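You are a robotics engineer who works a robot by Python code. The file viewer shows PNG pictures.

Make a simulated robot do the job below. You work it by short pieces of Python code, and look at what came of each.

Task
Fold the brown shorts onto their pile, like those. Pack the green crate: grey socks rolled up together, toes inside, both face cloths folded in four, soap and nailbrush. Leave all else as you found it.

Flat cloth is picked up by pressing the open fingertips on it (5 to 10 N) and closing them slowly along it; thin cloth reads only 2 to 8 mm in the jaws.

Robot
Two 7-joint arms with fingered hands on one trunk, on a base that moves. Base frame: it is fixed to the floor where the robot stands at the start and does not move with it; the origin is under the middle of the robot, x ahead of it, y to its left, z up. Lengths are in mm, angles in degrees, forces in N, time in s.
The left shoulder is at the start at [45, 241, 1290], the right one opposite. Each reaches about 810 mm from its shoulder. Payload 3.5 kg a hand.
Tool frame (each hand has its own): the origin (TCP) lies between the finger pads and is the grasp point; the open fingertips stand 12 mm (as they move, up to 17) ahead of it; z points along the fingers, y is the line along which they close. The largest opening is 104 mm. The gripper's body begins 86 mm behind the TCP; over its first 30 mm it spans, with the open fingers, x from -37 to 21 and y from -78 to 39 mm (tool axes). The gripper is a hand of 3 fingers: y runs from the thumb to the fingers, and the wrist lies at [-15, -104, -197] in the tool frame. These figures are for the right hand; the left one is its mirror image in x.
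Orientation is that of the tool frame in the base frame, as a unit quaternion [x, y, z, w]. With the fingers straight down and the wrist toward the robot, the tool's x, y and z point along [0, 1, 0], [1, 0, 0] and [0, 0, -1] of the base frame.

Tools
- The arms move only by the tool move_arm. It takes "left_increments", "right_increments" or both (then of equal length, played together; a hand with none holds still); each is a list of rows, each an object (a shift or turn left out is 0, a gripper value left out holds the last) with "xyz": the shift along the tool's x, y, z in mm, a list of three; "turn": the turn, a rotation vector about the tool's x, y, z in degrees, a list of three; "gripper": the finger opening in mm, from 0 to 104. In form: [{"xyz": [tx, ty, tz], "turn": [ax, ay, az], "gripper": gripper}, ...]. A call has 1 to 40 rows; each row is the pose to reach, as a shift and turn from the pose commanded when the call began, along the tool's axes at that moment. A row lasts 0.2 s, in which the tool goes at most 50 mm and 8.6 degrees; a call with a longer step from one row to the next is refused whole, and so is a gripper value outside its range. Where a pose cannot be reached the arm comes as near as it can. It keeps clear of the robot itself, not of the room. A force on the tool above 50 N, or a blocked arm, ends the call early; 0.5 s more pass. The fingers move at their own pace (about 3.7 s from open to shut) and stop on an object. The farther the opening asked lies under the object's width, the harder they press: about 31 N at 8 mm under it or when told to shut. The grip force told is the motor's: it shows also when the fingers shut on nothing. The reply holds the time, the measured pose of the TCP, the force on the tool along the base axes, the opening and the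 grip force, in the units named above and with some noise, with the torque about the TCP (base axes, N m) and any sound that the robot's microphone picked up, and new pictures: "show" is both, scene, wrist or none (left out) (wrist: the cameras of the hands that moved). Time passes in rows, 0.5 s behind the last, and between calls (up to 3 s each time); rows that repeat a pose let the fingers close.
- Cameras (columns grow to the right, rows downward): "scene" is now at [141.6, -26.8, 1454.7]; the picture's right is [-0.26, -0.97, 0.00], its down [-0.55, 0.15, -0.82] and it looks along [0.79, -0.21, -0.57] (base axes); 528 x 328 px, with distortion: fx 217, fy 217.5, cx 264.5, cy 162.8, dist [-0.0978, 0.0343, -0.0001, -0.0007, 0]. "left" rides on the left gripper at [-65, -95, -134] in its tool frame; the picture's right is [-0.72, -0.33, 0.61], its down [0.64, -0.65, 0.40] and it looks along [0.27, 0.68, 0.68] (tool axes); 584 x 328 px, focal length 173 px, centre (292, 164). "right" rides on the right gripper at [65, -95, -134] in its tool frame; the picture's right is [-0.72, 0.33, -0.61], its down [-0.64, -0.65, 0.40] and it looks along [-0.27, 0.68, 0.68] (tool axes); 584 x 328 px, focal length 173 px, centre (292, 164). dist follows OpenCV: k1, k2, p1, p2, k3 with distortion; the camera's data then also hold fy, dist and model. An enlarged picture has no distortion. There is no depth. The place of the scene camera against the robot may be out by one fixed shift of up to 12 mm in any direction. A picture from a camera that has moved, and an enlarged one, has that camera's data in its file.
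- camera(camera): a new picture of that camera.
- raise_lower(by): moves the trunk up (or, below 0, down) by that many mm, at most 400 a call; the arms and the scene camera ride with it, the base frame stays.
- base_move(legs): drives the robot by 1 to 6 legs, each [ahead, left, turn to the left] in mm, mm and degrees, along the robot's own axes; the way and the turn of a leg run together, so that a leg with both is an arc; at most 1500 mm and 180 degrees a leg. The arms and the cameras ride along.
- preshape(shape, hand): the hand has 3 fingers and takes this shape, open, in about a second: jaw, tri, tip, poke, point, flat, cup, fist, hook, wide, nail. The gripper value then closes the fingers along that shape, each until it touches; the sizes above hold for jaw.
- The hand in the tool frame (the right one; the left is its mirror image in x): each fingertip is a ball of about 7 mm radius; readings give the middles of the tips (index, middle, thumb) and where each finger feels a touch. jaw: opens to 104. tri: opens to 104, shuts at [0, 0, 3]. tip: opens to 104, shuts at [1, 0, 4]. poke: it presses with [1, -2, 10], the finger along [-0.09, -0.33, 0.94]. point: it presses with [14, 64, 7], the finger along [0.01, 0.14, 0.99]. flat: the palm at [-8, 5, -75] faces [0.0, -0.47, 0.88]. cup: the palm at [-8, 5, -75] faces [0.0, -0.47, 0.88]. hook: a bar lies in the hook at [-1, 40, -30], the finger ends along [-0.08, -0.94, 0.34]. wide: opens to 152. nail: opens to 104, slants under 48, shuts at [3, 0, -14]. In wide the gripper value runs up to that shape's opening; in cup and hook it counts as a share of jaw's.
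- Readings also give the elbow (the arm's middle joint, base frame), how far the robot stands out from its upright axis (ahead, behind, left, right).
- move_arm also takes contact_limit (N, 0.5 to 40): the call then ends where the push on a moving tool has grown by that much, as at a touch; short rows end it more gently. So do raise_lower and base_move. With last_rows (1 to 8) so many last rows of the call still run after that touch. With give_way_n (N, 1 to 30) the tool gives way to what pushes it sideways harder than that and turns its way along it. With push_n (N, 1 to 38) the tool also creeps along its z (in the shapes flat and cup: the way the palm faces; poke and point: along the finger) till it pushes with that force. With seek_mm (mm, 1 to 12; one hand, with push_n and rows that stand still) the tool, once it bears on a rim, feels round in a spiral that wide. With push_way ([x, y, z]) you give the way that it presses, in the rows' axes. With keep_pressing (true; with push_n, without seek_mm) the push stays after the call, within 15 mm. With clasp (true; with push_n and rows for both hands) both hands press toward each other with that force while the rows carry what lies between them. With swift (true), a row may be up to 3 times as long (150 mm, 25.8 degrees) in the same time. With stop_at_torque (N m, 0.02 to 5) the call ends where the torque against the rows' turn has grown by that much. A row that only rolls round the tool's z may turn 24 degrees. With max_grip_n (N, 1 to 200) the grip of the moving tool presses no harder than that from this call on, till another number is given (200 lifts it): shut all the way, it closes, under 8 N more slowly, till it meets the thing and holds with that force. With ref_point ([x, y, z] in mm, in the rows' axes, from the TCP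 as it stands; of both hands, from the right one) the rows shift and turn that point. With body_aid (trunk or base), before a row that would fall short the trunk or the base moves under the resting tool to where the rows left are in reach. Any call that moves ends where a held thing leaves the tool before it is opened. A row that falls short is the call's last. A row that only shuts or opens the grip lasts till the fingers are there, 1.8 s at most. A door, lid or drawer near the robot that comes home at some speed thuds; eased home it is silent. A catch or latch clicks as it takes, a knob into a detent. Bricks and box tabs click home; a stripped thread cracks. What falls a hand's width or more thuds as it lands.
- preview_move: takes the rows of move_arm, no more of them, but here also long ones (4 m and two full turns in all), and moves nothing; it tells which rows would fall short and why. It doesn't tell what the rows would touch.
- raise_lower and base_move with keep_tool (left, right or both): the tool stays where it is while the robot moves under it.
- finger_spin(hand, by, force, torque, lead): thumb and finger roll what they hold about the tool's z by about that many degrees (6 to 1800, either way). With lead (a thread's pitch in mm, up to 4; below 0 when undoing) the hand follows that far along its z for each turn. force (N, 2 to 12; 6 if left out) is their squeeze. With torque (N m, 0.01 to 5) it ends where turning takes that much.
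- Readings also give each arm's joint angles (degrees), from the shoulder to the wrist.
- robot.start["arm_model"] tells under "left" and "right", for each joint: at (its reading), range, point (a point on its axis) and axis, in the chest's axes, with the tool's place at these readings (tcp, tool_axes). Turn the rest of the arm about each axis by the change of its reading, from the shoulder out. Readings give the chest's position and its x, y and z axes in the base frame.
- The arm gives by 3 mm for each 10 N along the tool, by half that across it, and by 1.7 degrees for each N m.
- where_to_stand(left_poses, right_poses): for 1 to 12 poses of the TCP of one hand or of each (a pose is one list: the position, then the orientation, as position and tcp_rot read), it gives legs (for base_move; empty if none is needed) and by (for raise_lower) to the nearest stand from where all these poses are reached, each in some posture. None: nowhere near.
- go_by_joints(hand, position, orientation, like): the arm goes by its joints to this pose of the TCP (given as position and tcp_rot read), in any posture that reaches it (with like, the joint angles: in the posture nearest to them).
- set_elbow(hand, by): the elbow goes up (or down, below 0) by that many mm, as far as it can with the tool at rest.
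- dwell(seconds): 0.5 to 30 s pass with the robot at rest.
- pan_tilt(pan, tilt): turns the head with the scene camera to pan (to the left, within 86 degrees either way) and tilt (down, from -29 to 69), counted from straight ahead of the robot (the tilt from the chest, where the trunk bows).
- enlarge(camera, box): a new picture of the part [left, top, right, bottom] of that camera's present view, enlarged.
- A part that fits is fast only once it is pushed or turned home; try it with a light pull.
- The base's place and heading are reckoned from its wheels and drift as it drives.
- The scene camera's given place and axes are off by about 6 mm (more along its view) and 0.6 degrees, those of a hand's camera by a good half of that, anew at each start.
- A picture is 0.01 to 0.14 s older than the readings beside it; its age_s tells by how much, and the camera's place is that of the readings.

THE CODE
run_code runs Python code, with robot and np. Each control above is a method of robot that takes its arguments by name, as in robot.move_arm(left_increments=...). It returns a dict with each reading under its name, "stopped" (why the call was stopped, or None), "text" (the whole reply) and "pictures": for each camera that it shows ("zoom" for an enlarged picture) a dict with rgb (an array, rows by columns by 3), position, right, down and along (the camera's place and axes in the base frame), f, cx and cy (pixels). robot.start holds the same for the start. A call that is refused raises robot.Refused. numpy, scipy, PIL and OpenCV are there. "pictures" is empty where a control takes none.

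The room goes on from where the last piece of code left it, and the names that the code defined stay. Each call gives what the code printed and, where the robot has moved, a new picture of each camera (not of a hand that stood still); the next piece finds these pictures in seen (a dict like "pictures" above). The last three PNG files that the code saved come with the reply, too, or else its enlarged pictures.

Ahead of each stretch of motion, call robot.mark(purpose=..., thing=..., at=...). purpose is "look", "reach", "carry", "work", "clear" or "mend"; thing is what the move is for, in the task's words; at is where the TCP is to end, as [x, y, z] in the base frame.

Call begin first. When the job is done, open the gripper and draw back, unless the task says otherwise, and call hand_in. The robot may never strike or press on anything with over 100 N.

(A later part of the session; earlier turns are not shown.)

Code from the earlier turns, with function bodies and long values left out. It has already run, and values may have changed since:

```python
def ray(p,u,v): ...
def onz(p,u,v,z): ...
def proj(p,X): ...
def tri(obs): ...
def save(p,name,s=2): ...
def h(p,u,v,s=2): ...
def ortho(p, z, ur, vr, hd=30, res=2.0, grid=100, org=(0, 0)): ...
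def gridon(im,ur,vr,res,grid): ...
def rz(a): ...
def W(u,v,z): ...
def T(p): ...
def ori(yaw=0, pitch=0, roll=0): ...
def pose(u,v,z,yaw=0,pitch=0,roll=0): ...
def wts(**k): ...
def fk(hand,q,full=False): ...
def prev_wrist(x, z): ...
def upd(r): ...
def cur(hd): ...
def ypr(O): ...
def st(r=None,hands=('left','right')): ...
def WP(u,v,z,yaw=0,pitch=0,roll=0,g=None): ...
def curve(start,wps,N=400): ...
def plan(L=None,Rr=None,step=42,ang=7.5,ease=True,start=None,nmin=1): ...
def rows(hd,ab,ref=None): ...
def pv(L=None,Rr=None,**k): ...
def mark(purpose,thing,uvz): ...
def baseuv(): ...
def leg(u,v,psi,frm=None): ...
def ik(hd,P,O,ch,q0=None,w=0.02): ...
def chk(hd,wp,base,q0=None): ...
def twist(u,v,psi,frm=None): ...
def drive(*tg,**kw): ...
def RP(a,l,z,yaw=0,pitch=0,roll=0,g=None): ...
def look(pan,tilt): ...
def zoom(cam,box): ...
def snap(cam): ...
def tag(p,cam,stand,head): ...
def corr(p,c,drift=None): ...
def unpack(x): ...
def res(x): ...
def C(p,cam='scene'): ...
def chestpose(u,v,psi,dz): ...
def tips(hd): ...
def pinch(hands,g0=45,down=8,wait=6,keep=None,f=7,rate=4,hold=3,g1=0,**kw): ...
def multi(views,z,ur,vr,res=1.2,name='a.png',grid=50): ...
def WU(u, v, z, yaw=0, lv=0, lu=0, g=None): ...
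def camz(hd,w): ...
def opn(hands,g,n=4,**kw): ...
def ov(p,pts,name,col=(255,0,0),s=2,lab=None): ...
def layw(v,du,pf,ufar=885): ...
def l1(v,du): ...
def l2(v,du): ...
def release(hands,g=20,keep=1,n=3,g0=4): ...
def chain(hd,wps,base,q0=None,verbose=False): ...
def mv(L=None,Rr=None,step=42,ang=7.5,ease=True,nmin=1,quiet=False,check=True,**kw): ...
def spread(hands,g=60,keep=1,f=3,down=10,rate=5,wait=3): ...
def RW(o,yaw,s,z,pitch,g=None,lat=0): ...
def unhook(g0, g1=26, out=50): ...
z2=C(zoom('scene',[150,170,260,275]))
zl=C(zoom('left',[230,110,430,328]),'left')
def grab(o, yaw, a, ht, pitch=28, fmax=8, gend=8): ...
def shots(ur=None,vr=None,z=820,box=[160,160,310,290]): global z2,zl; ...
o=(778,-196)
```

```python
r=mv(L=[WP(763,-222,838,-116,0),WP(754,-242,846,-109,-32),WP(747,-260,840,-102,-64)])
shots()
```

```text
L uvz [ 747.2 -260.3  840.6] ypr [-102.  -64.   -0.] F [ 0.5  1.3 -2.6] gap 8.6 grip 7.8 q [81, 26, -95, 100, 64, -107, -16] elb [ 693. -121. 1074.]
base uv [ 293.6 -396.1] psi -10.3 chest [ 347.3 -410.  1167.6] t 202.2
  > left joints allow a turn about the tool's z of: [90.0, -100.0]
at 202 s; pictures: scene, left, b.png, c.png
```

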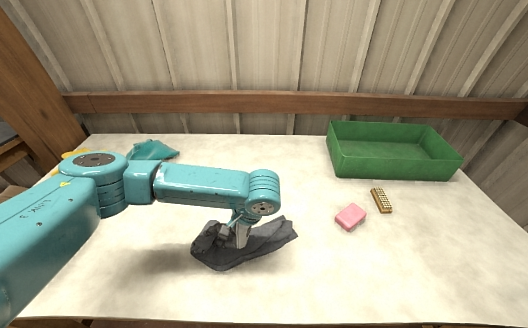

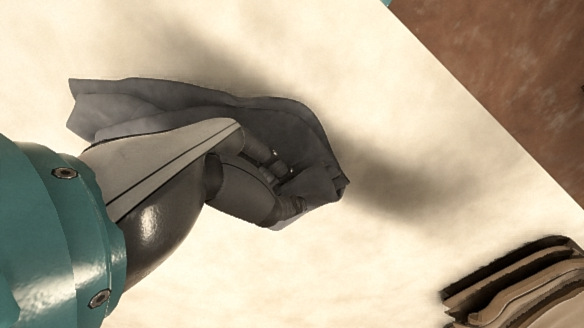

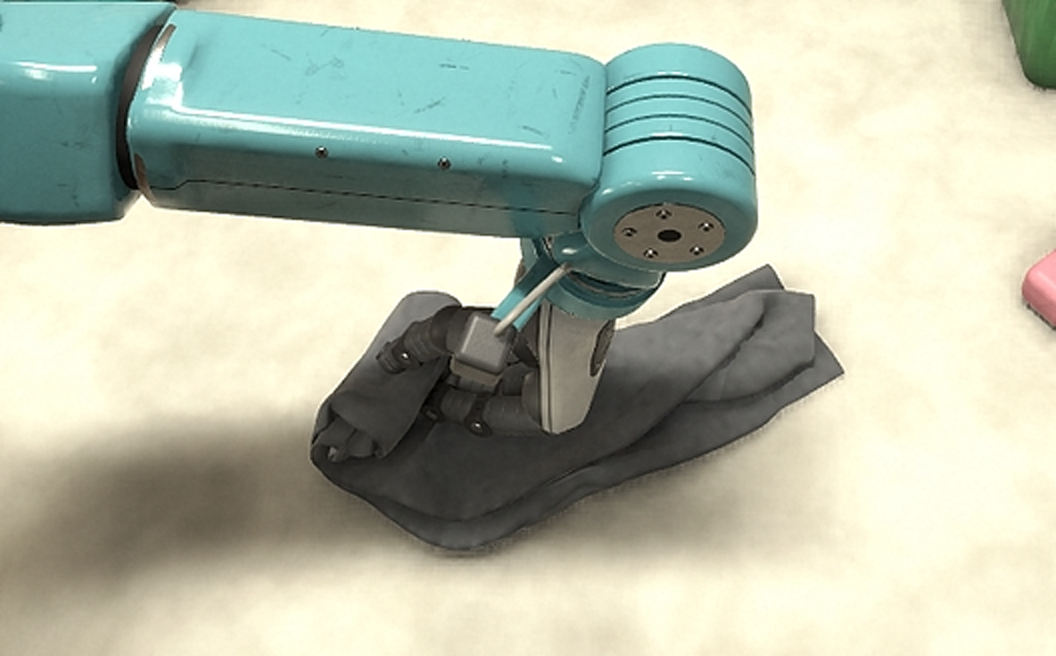

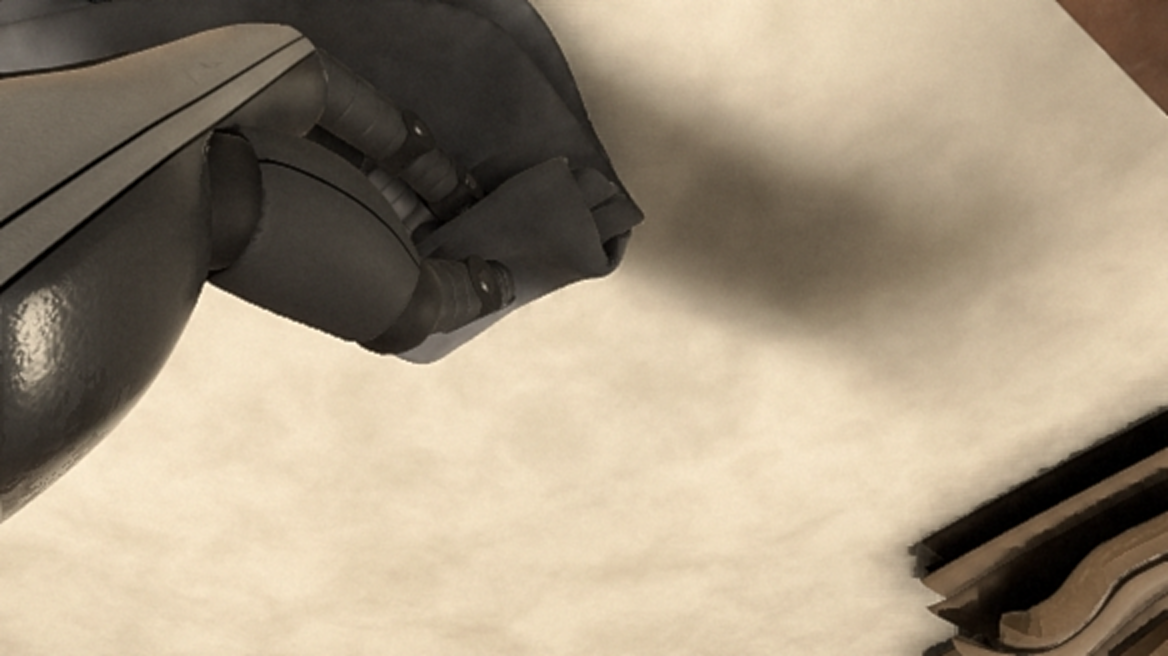

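```python
def letgo(g=22,back=45,yaw2=None):
    p,O=cur('left');p=T(p);yw,pt,_=ypr(O);o=p[:2]
    upd(robot.move_arm(left_increments=[{'gripper':float(g)}]))
    return mv(L=[RW(o,yw,38,p[2]+3,pt+3,g),RW(o,yw,40,p[2]+52,-35,45),RW(o,yaw2 or yw,-back+25,900,12,56)])
r=letgo(22)
shots((640,860),(-380,-160),z=825)
```

```text
L uvz [ 750.7 -240.2  899.2] ypr [-102.   12.   -0.] F [-0.3 -0.7  0.9] gap 55.1 grip 0.1 q [66, 68, -66, 104, 122, -63, -71] elb [ 576.   68. 1099.]
base uv [ 293.6 -396.1] psi -10.3 chest [ 347.5 -410.1 1167.1] t 206.2
  > left joints allow a turn about the tool's z of: [140.0, -190.0]
at 206 s; pictures: scene, left, b.png, c.png, a.png
```

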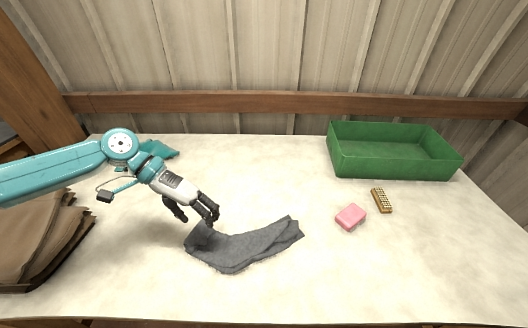

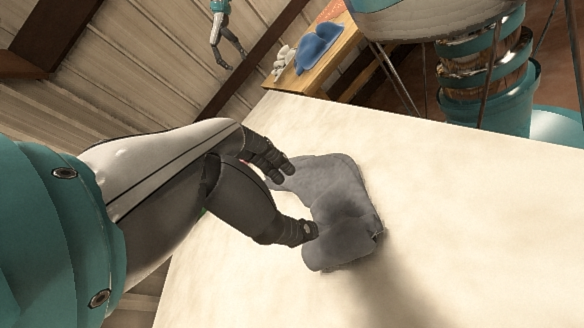

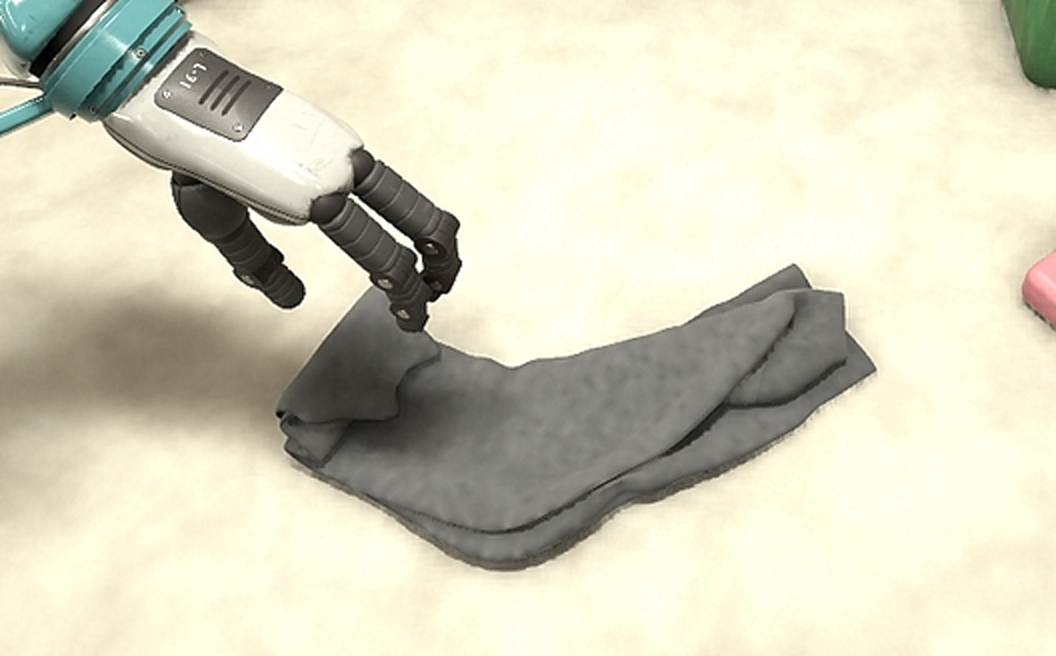

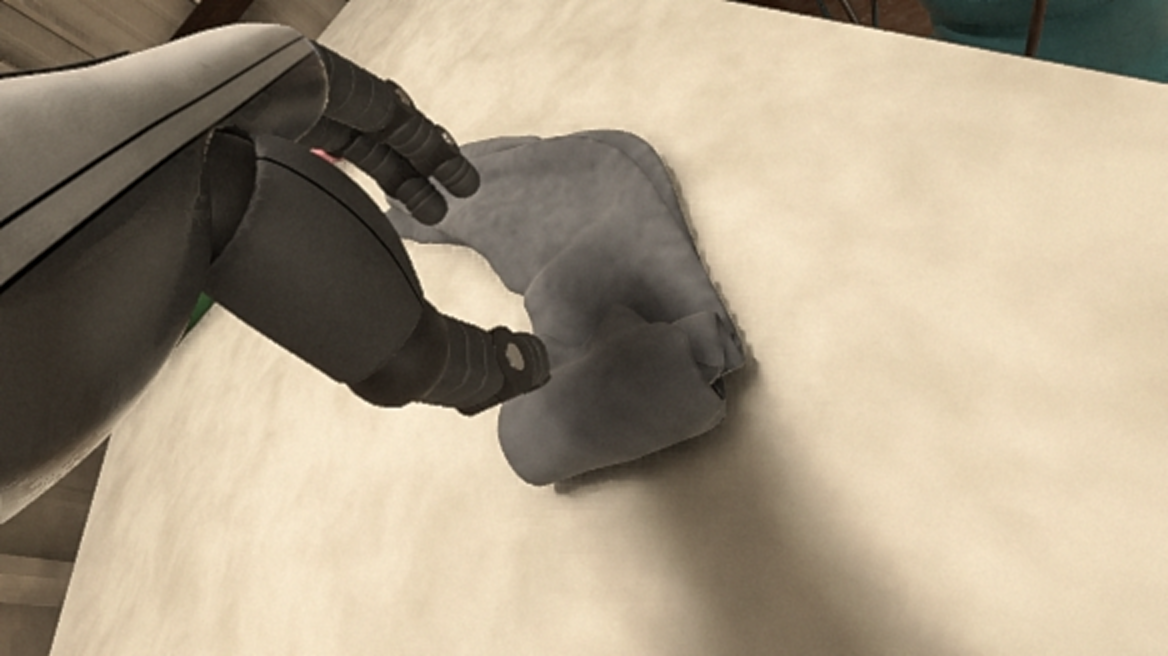

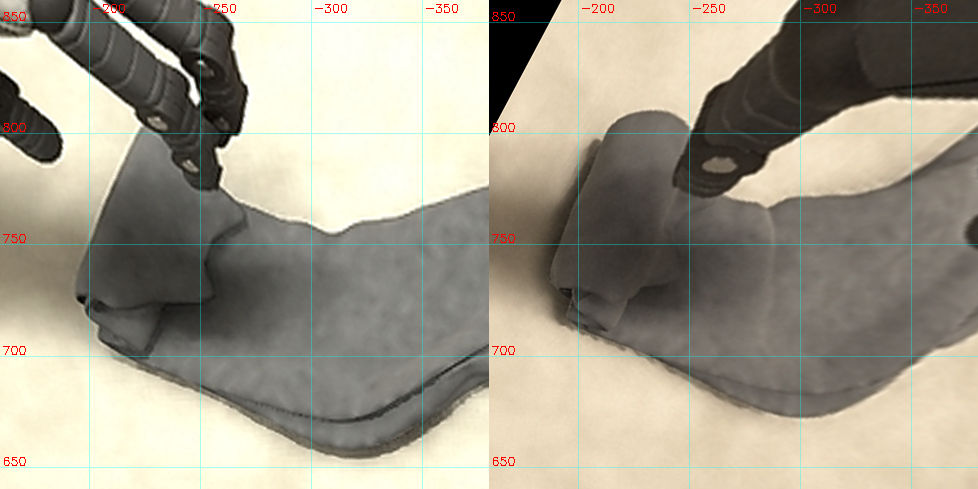

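```python
def grab(o,yaw,a,pitch=36,fmax=8,under=18,g=None):
    th=np.array([-13.,808.5]);pr=np.radians(pitch);y=np.array([np.cos(pr),np.sin(pr)]);zt=np.array([np.sin(pr),-np.cos(pr)])
    g=g or (a-8+13)/np.cos(pr)-14
    c=th+y*(g+14)/2-zt*3.5
    r=mv(L=[RW(o,yaw,c[0]-14,c[1]+30,pitch,g),RW(o,yaw,c[0],c[1],pitch,g)],quiet=True)
    n=int((g-10)/5)+1;ab=[]
    for i in range(1,n+3):
        k=min(i/n,1);gg=g+(10-g)*k
        t=th+np.array([(under+13)*k,0]);cc=t+y*(max(gg,12)+14)/2-zt*3.5
        ab.append(RW(o,yaw,cc[0],cc[1],pitch,0 if i>=n else gg))
    r=upd(robot.move_arm(left_increments=rows('left',ab),max_grip_n=fmax));st(r,('left',));print(tips('left'))
o=(763,-207)
grab(o,-110,48,pitch=38,under=14)
save(zoom('left',[230,110,430,328]),'a.png')
p=T(cur('left')[0])
r=mv(L=[RW(p,-108,10,842,10),RW(p,-103,42,852,-30),RW(p,-98,72,841,-68)])
shots()
```

```text
L uvz [ 755.3 -227.5  818.1] ypr [-110.   38.    0.] F [-1.2 -0.3  1.8] gap 17.2 grip 8.0 q [51, 53, -63, 66, 146, -84, -112] elb [ 592.   21. 1025.]
base uv [ 293.6 -396.1] psi -10.3 chest [ 347.2 -410.  1168. ] t 210.4
  > left joints allow a turn about the tool's z of: [80.0, -80.0]
[[ 745.9 -236.5  823.3]
 [ 761.2 -243.   824. ]
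 [ 757.3 -219.7  810.5]]
L uvz [ 744.8 -298.6  841.4] ypr [-98. -68.  -0.] F [ 0.3  1.2 -2.8] gap 8.1 grip 8.1 q [87, 15, -104, 90, 73, -104, -10] elb [ 705. -179. 1096.]
base uv [ 293.6 -396.1] psi -10.3 chest [ 347.  -410.  1168.7] t 214.1
  > left joints allow a turn about the tool's z of: [70.0, -100.0]
at 214 s; pictures: scene, left, a.png, b.png, c.png
```

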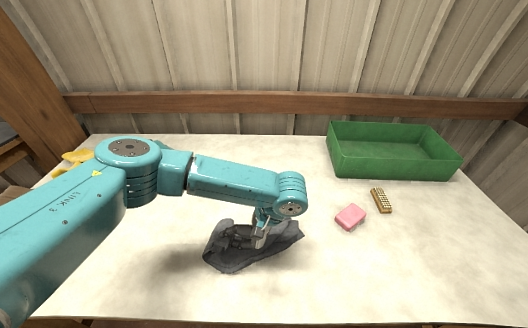

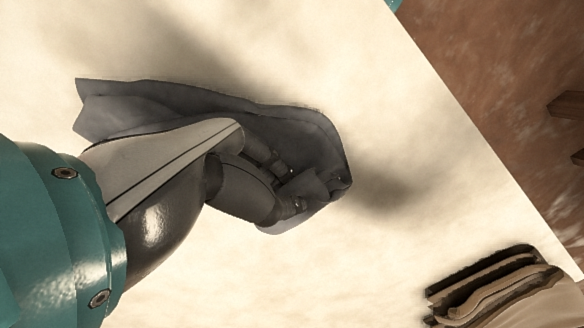

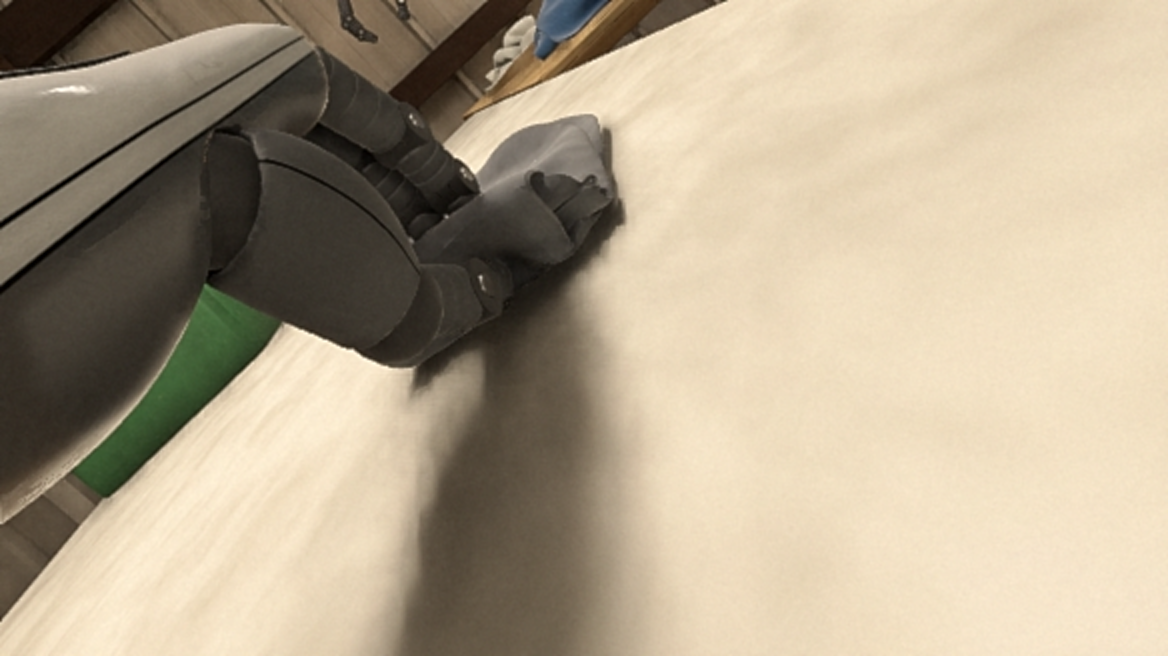

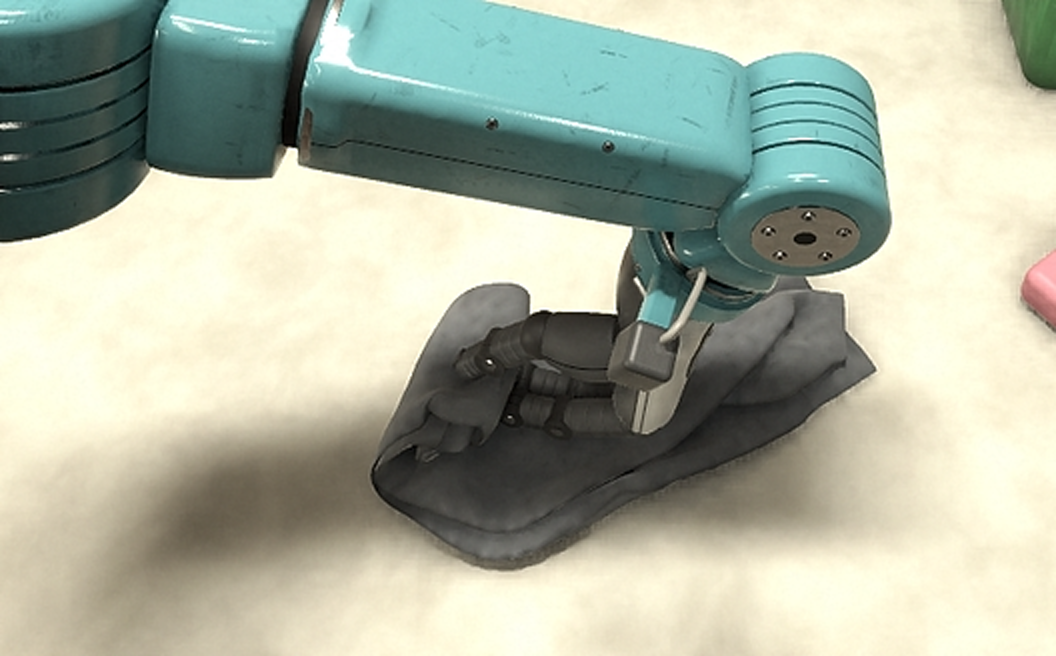

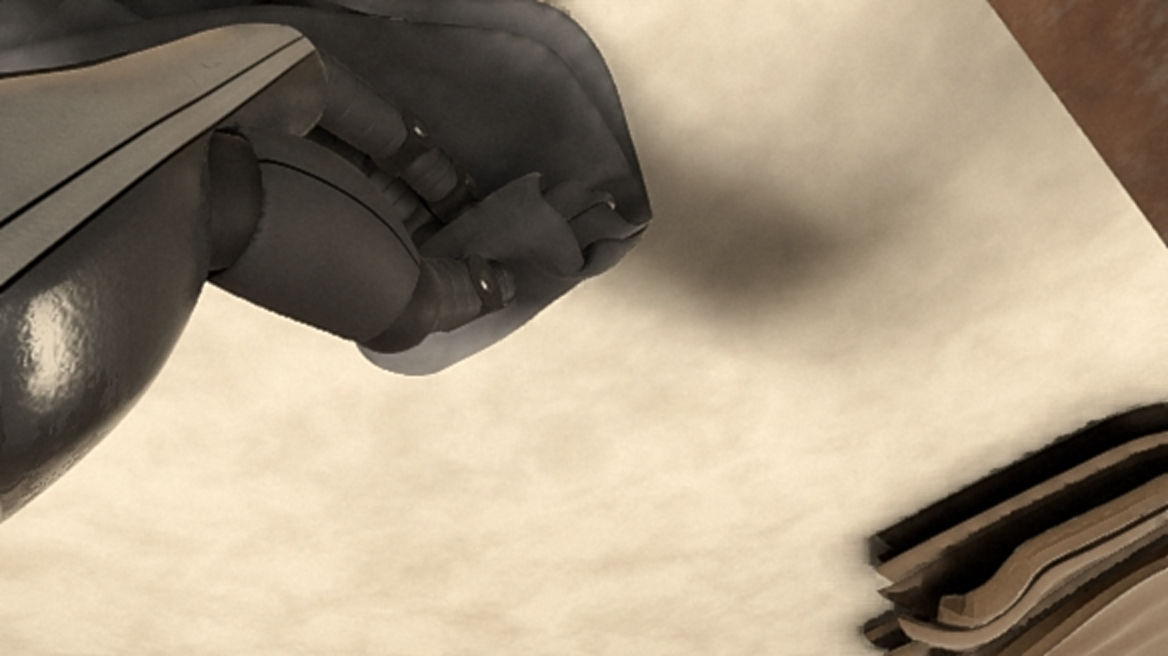

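```python
r=mv(L=[WP(730,-295,839,-104,-66)],step=15)
shots((620,860),(-400,-180),z=830)
for yw,pt in[(25,25),(35,30),(45,20),(15,15)]:
    print(yw,pt);pv(Rr=[WP(640,-680,980,5,20,g=0),WP(610,-420,900,yw,pt,g=0),WP(660,-300,875,yw,pt),WP(692,-268,860,yw,pt),WP(694,-268,830,yw,pt)])
```

```text
L uvz [ 730.7 -295.6  838.3] ypr [-104.  -66.   -0.] F [ 0.3  0.2 -2.5] gap 8.1 grip 7.9 q [90, 17, -108, 98, 73, -100, -9] elb [ 707. -169. 1108.]
base uv [ 293.6 -396.1] psi -10.3 chest [ 347.4 -410.3 1168. ] t 215.0
  > left joints allow a turn about the tool's z of: [80.0, -100.0]
25 25
18 rows: right hand would fall short: row 2, 3, 4, 5, 6, 7, 8, 9, 10, 11, 12, 13, 14, 15, 16, 17, 18 (row 2: joint 4 at its end (1 is at the shoulder); short by 6.0 mm and 0.0 degrees; another posture of the arm reaches the last pose; with body_aid the robot looks for a place from which the rows are in reach)
35 30
18 rows: right hand would fall short: row 2, 3, 4, 5, 6, 7, 8, 9, 10, 11, 12, 13, 14, 15, 16, 17, 18 (row 2: joint 4 at its end (1 is at the shoulder); short by 6.0 mm and 0.0 degrees; another posture of the arm reaches the last pose; with body_aid the robot looks for a place from which the rows are in reach)
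45 20
18 rows: right hand would fall short: row 2, 3, 4, 5, 6, 7, 8, 9, 10, 11, 12, 13, 14, 15, 16, 17, 18 (row 2: joint 4 at its end (1 is at the shoulder); short by 6.0 mm and 0.0 degrees; the last pose is in reach with the trunk moved by -50.0 mm; with body_aid the robot looks for a place from which the rows are in reach)
15 15
18 rows: right hand would fall short: row 2, 3, 4, 5, 6, 7, 8, 9, 10, 11, 12, 13, 14, 15, 16, 17, 18 (row 2: joint 4 at its end (1 is at the shoulder); short by 6.0 mm and 0.0 degrees; another posture of the arm reaches the last pose; with body_aid the robot looks for a place from which the rows are in reach)
at 217 s; pictures: scene, left, b.png, c.png, a.png
```

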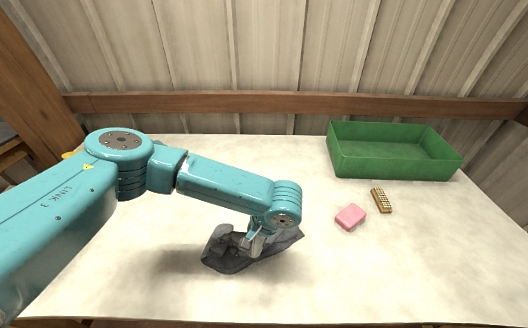

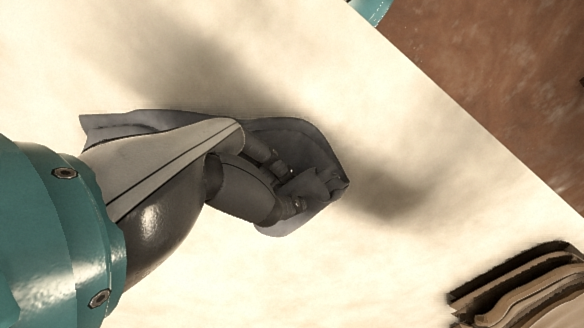

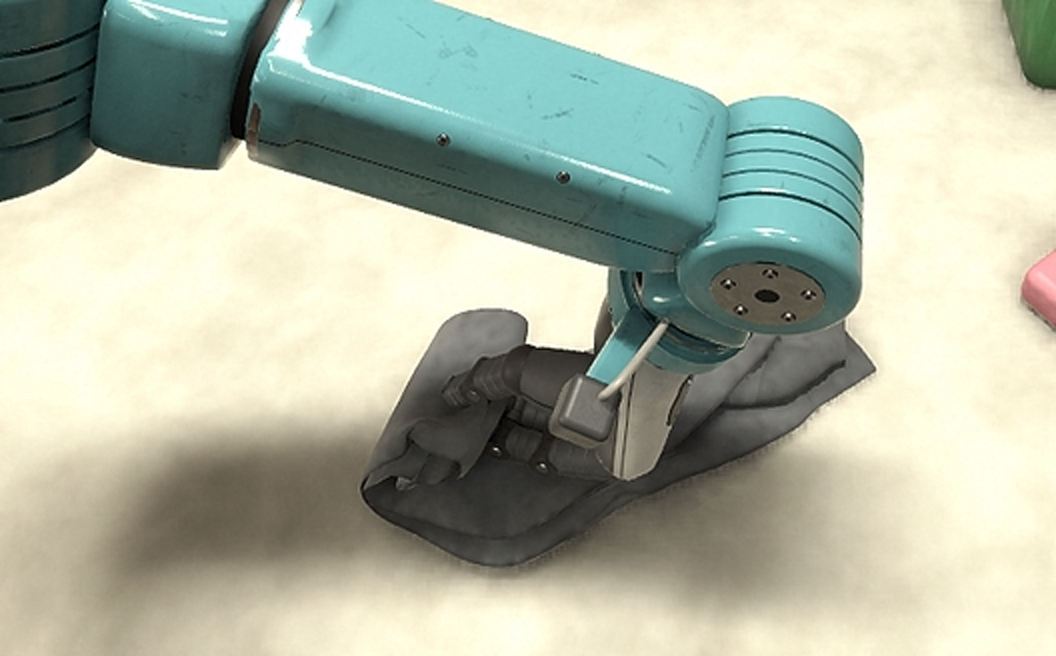

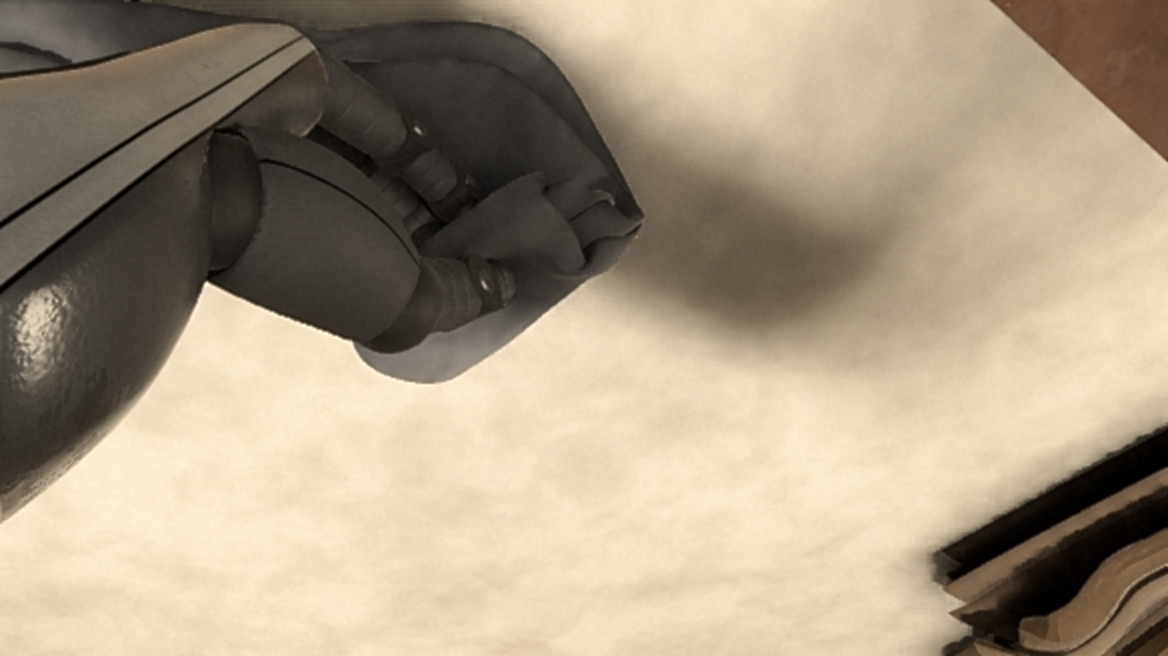

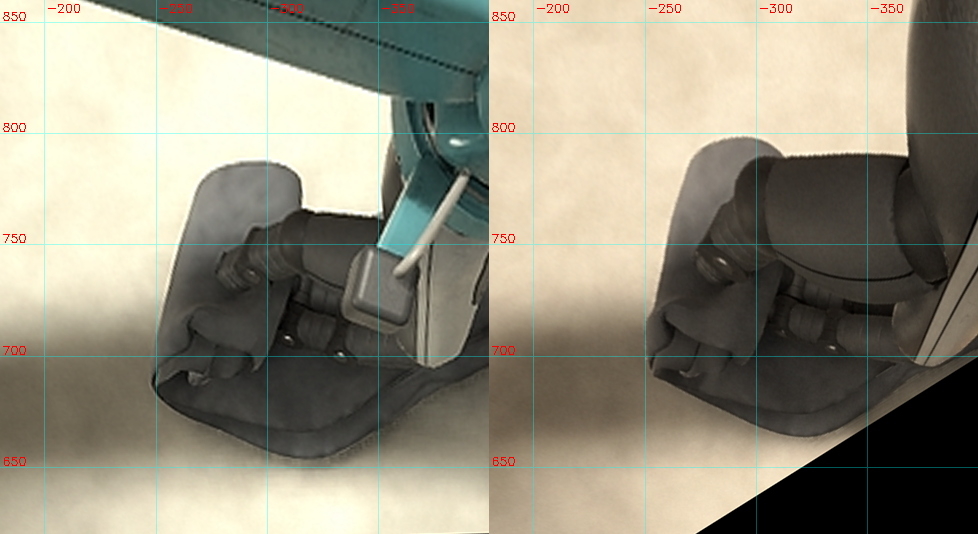

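```python
for yw,pt in[(25,25),(35,30),(45,20),(15,15),(20,40)]:
    print(yw,pt);pv(Rr=[WP(720,-760,930,10,10,g=0),WP(670,-560,870,yw,15,g=0),WP(630,-400,865,yw,pt,g=0),WP(660,-300,870,yw,pt),WP(698,-280,865,yw,pt),WP(700,-280,832,yw,pt)])
```

```text
25 25
19 rows: right hand would fall short: row 12, 13, 14, 15, 16, 17, 18, 19 (row 12: the arm would meet the robot's body; short by 4.0 mm and 0.0 degrees; another posture of the arm reaches the last pose; with body_aid the robot looks for a place from which the rows are in reach)
35 30
19 rows: right hand would fall short: row 13, 14, 15, 16, 17, 18, 19 (row 13: the arm would meet the robot's body; short by 19.0 mm and 2.0 degrees; another posture of the arm reaches the last pose; with body_aid the robot looks for a place from which the rows are in reach)
45 20
19 rows: right hand would fall short: row 14, 15, 16, 17, 18, 19 (row 14: the arm would meet the robot's body; short by 29.0 mm and 1.0 degrees; the last pose is in reach with the trunk moved by -50.0 mm; with body_aid the robot looks for a place from which the rows are in reach)
15 15
19 rows: right hand would fall short: row 12, 13, 14, 15, 16, 17, 18, 19 (row 12: the arm would meet the robot's body; short by 10.0 mm and 0.0 degrees; another posture of the arm reaches the last pose; with body_aid the robot looks for a place from which the rows are in reach)
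20 40
19 rows: right hand would fall short: row 12, 13, 14, 15, 16, 17, 18, 19 (row 12: the arm would meet the robot's body; short by 13.0 mm and 2.0 degrees; another posture of the arm reaches the last pose; with body_aid the robot looks for a place from which the rows are in reach)
at 220 s; pictures: scene
```

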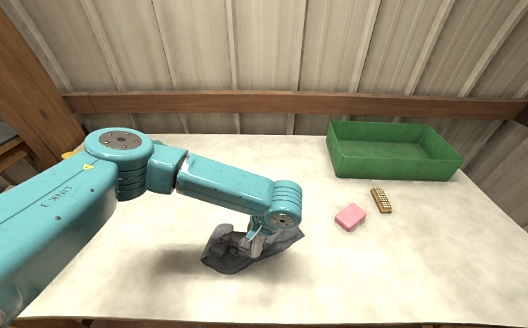

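```python
def tf(o,yaw,Ts,Tz,Fs,Fz,lat=0):
    d=np.hypot(Fs-Ts,Fz-Tz);pr=np.arctan2(Fz-Tz,Fs-Ts)
    c=np.array([Ts+Fs,Tz+Fz])/2-np.array([np.sin(pr),-np.cos(pr)])*3.5
    return RW(o,yaw,c[0],c[1],np.degrees(pr),max(d-14,0),lat)
def run_tf(o,yaw,keys,maxang=7.,maxd=5.,**kw):
    keys=np.array(keys,float);ab=[]
    for a,b in zip(keys[:-1],keys[1:]):
        tt=np.linspace(0,1,101);K=a+(b-a)*tt[:,None]
        an=np.degrees(np.arctan2(K[:,3]-K[:,1],K[:,2]-K[:,0]));dd=np.hypot(K[:,3]-K[:,1],K[:,2]-K[:,0])
        s=np.r_[0,np.cumsum(np.maximum.reduce([abs(np.diff(an))/maxang,abs(np.diff(dd))/maxd,np.hypot(np.diff(K[:,0]),np.diff(K[:,1]))/18,np.full(100,.005)]))]
        n=int(np.ceil(s[-1]))
        for t in np.interp(np.arange(1,n+1)/n*s[-1],s,tt): ab.append(tf(o,yaw,*(a+(b-a)*t)))
    rw=rows('left',ab)
    t=robot.preview_move(left_increments=rw)['text']
    if 'fall short' in t: raise RuntimeError(t)
    r=upd(robot.move_arm(left_increments=rw,**kw));st(r,('left',));return r
def tloc():
    p,O=cur('left');p=T(p);yw=ypr(O)[0];d=np.array([np.cos(np.radians(yw)),np.sin(np.radians(yw))]);t=tips('left')
    f=(t[0]+t[1])/2
    return p[:2],yw,[(t[2][:2]-p[:2])@d,t[2][2],(f[:2]-p[:2])@d,f[2]]
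o,yw,k0=tloc();print(np.array(k0))
Ts,Tz,Fs,Fz=k0
r=run_tf(o,yw,[k0,[Ts+2,Tz-1,Fs+14,Fz-3],[Ts+4,Tz-6,Fs+28,Fz-4],[Ts+6,831,Fs+50,826]])
shots()
```

```text
[ -6.1 846.3   1.4 827.7]
L uvz [ 724.1 -320.7  832.6] ypr [-104.   -6.   -0.] F [ 0.3 -0.2 -0.6] gap 35.9 grip 0.1 q [78, 52, -87, 111, 93, -56, -42] elb [ 641.    5. 1089.]
base uv [ 293.6 -396.1] psi -10.3 chest [ 347.5 -410.1 1167.1] t 225.9
  > left joints allow a turn about the tool's z of: [160.0, -170.0]
at 226 s; pictures: scene, left, b.png, c.png
```

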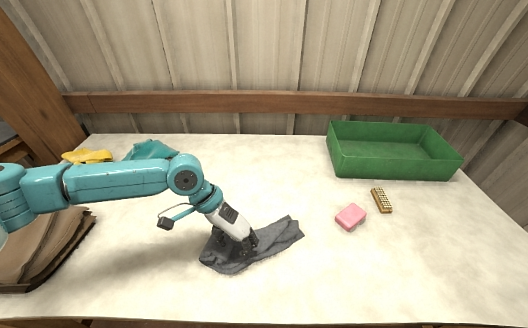

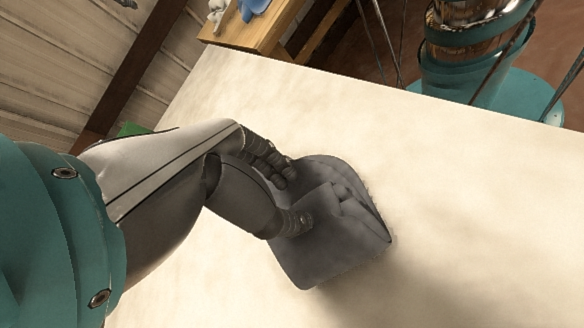

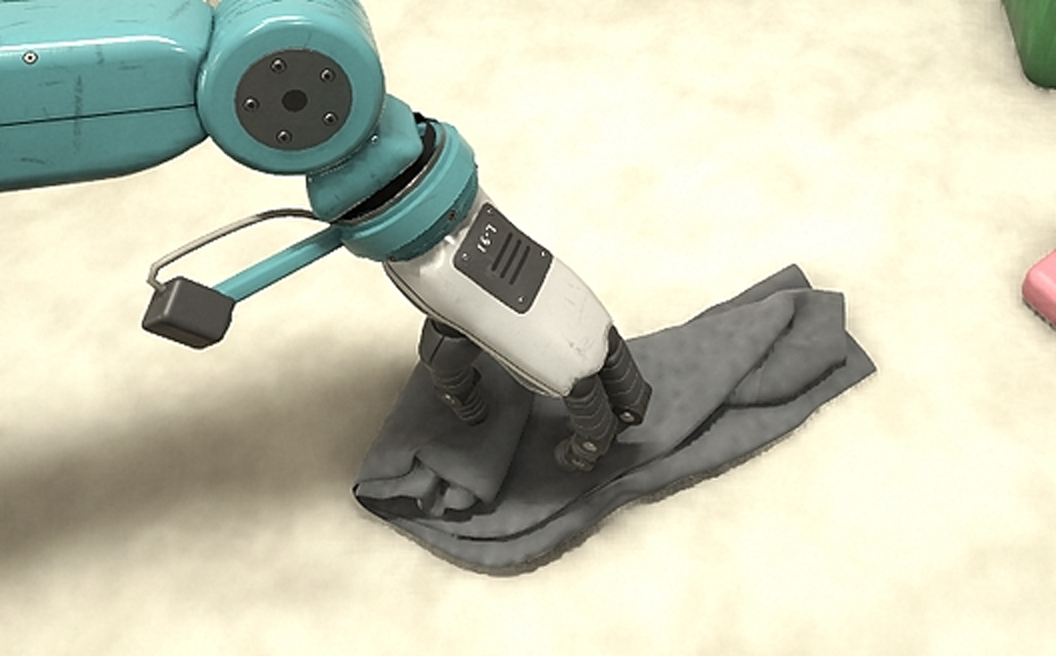

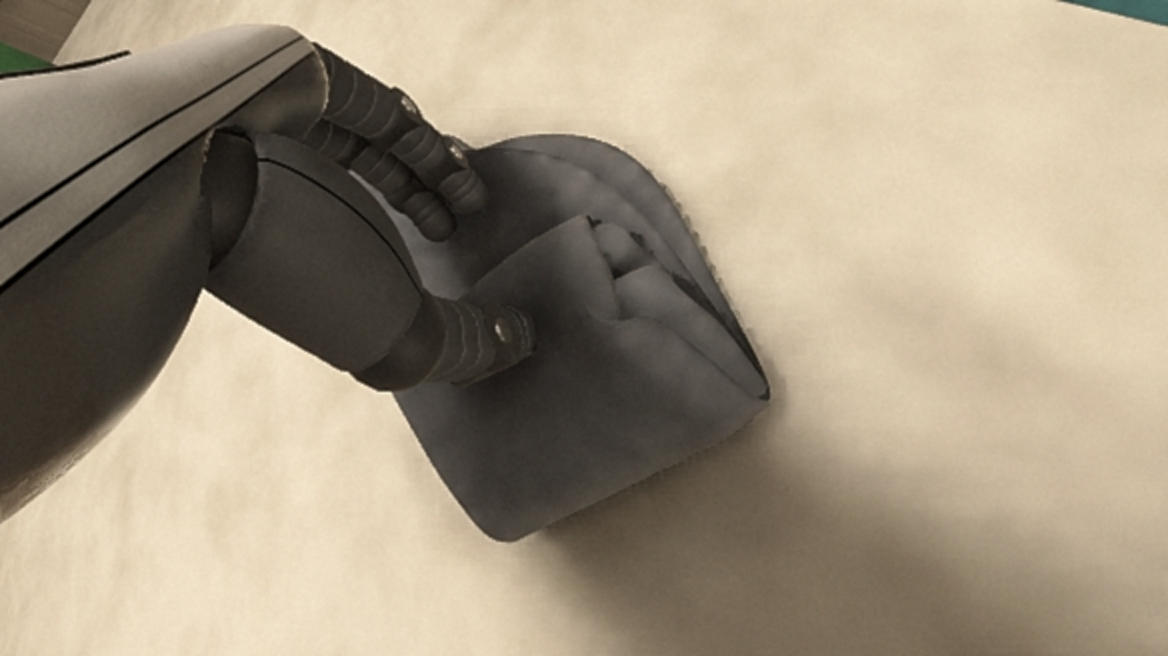

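```python
p=T(cur('left')[0])
r=mv(L=[RW(p,-104,-5,865,2,50),RW(p,-100,-55,872,25,62)])
shots((630,860),(-400,-180),z=820)
```

```text
L uvz [ 733.4 -266.1  871.1] ypr [-100.   25.    0.] F [-0.6 -0.5  0.6] gap 61.1 grip 0.0 q [59, 68, -70, 102, 138, -54, -88] elb [ 566.   70. 1083.]
base uv [ 293.6 -396.1] psi -10.3 chest [ 347.6 -410.1 1167. ] t 227.5
  > left joints allow a turn about the tool's z of: [130.0, -40.0]
at 227 s; pictures: scene, left, b.png, c.png, a.png
```

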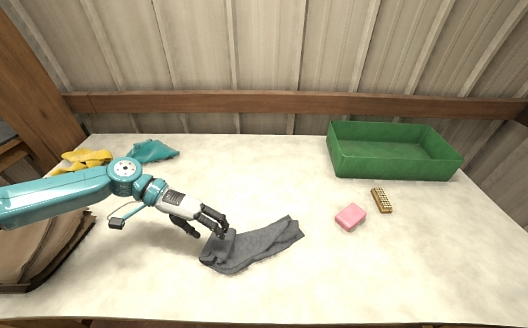

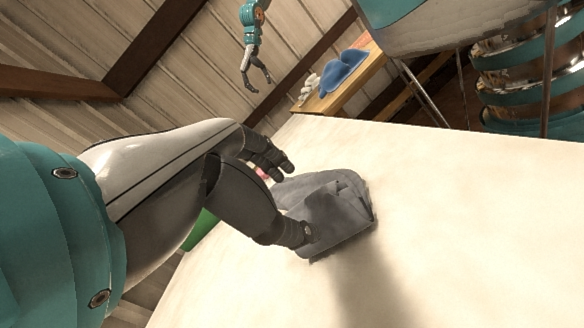

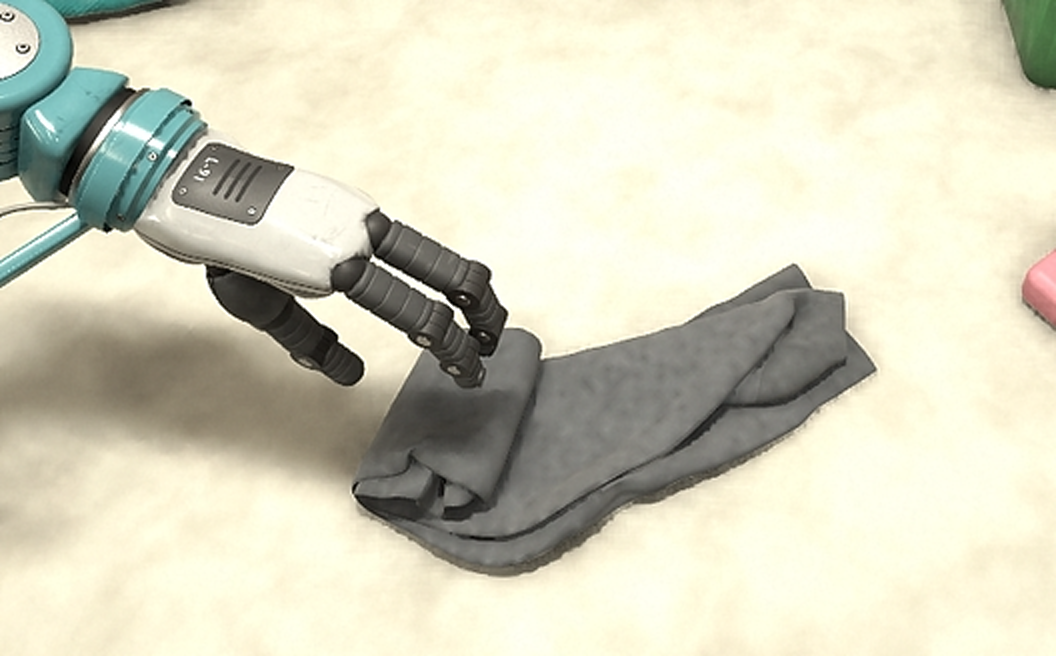

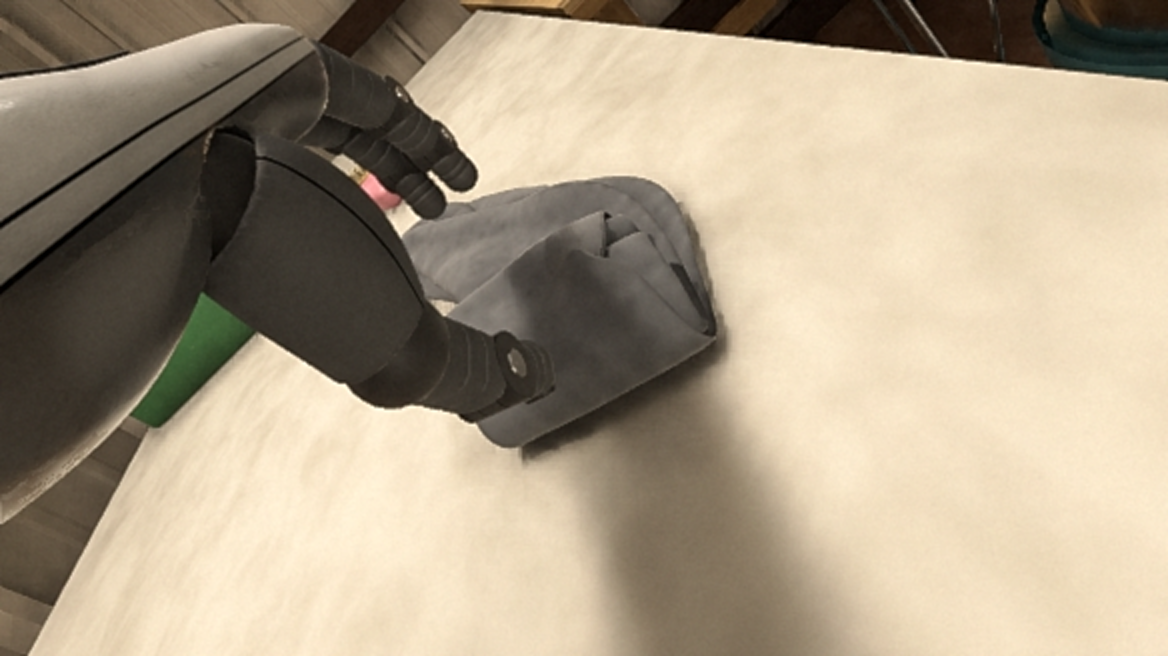

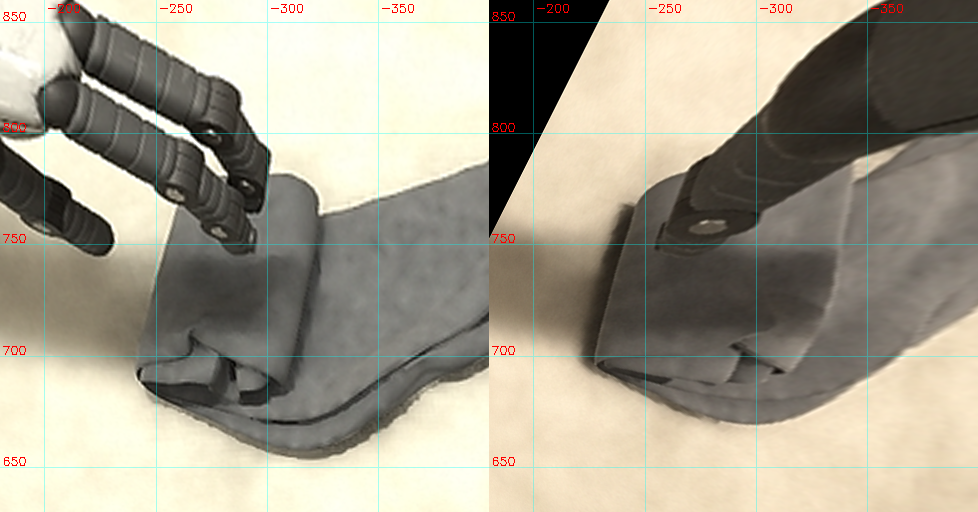

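```python
grab((735,-250),-100,62,pitch=34,under=20,g=64)
save(zoom('left',[230,110,430,328]),'a.png')
r=mv(L=[WP(728,-292,846,-96,8),WP(730,-322,856,-86,-28),WP(738,-352,843,-74,-64)])
shots(box=[170,160,330,290])
```

```text
L uvz [ 729.9 -277.6  818.6] ypr [-100.   34.    0.] F [-1.1  0.2  1.6] gap 16.6 grip 7.7 q [49, 62, -69, 90, 149, -56, -106] elb [ 567.   52. 1045.]
base uv [ 293.6 -396.1] psi -10.3 chest [ 347.2 -410.  1168. ] t 231.6
  > left joints allow a turn about the tool's z of: [120.0, -60.0]
[[ 721.6 -288.5  823.1]
 [ 738.7 -295.4  825. ]
 [ 729.4 -270.7  812.5]]
L uvz [ 738.  -352.2  842.1] ypr [-74. -65.   0.] F [-0.6  0.6 -2.4] gap 9.9 grip 7.9 q [89, 7, -104, 72, 86, -100, 3] elb [ 703. -223. 1105.]
base uv [ 293.6 -396.1] psi -10.3 chest [ 347.2 -410.2 1167.9] t 235.2
  > left joints allow a turn about the tool's z of: [50.0, -100.0]
at 235 s; pictures: scene, left, a.png, b.png, c.png
```

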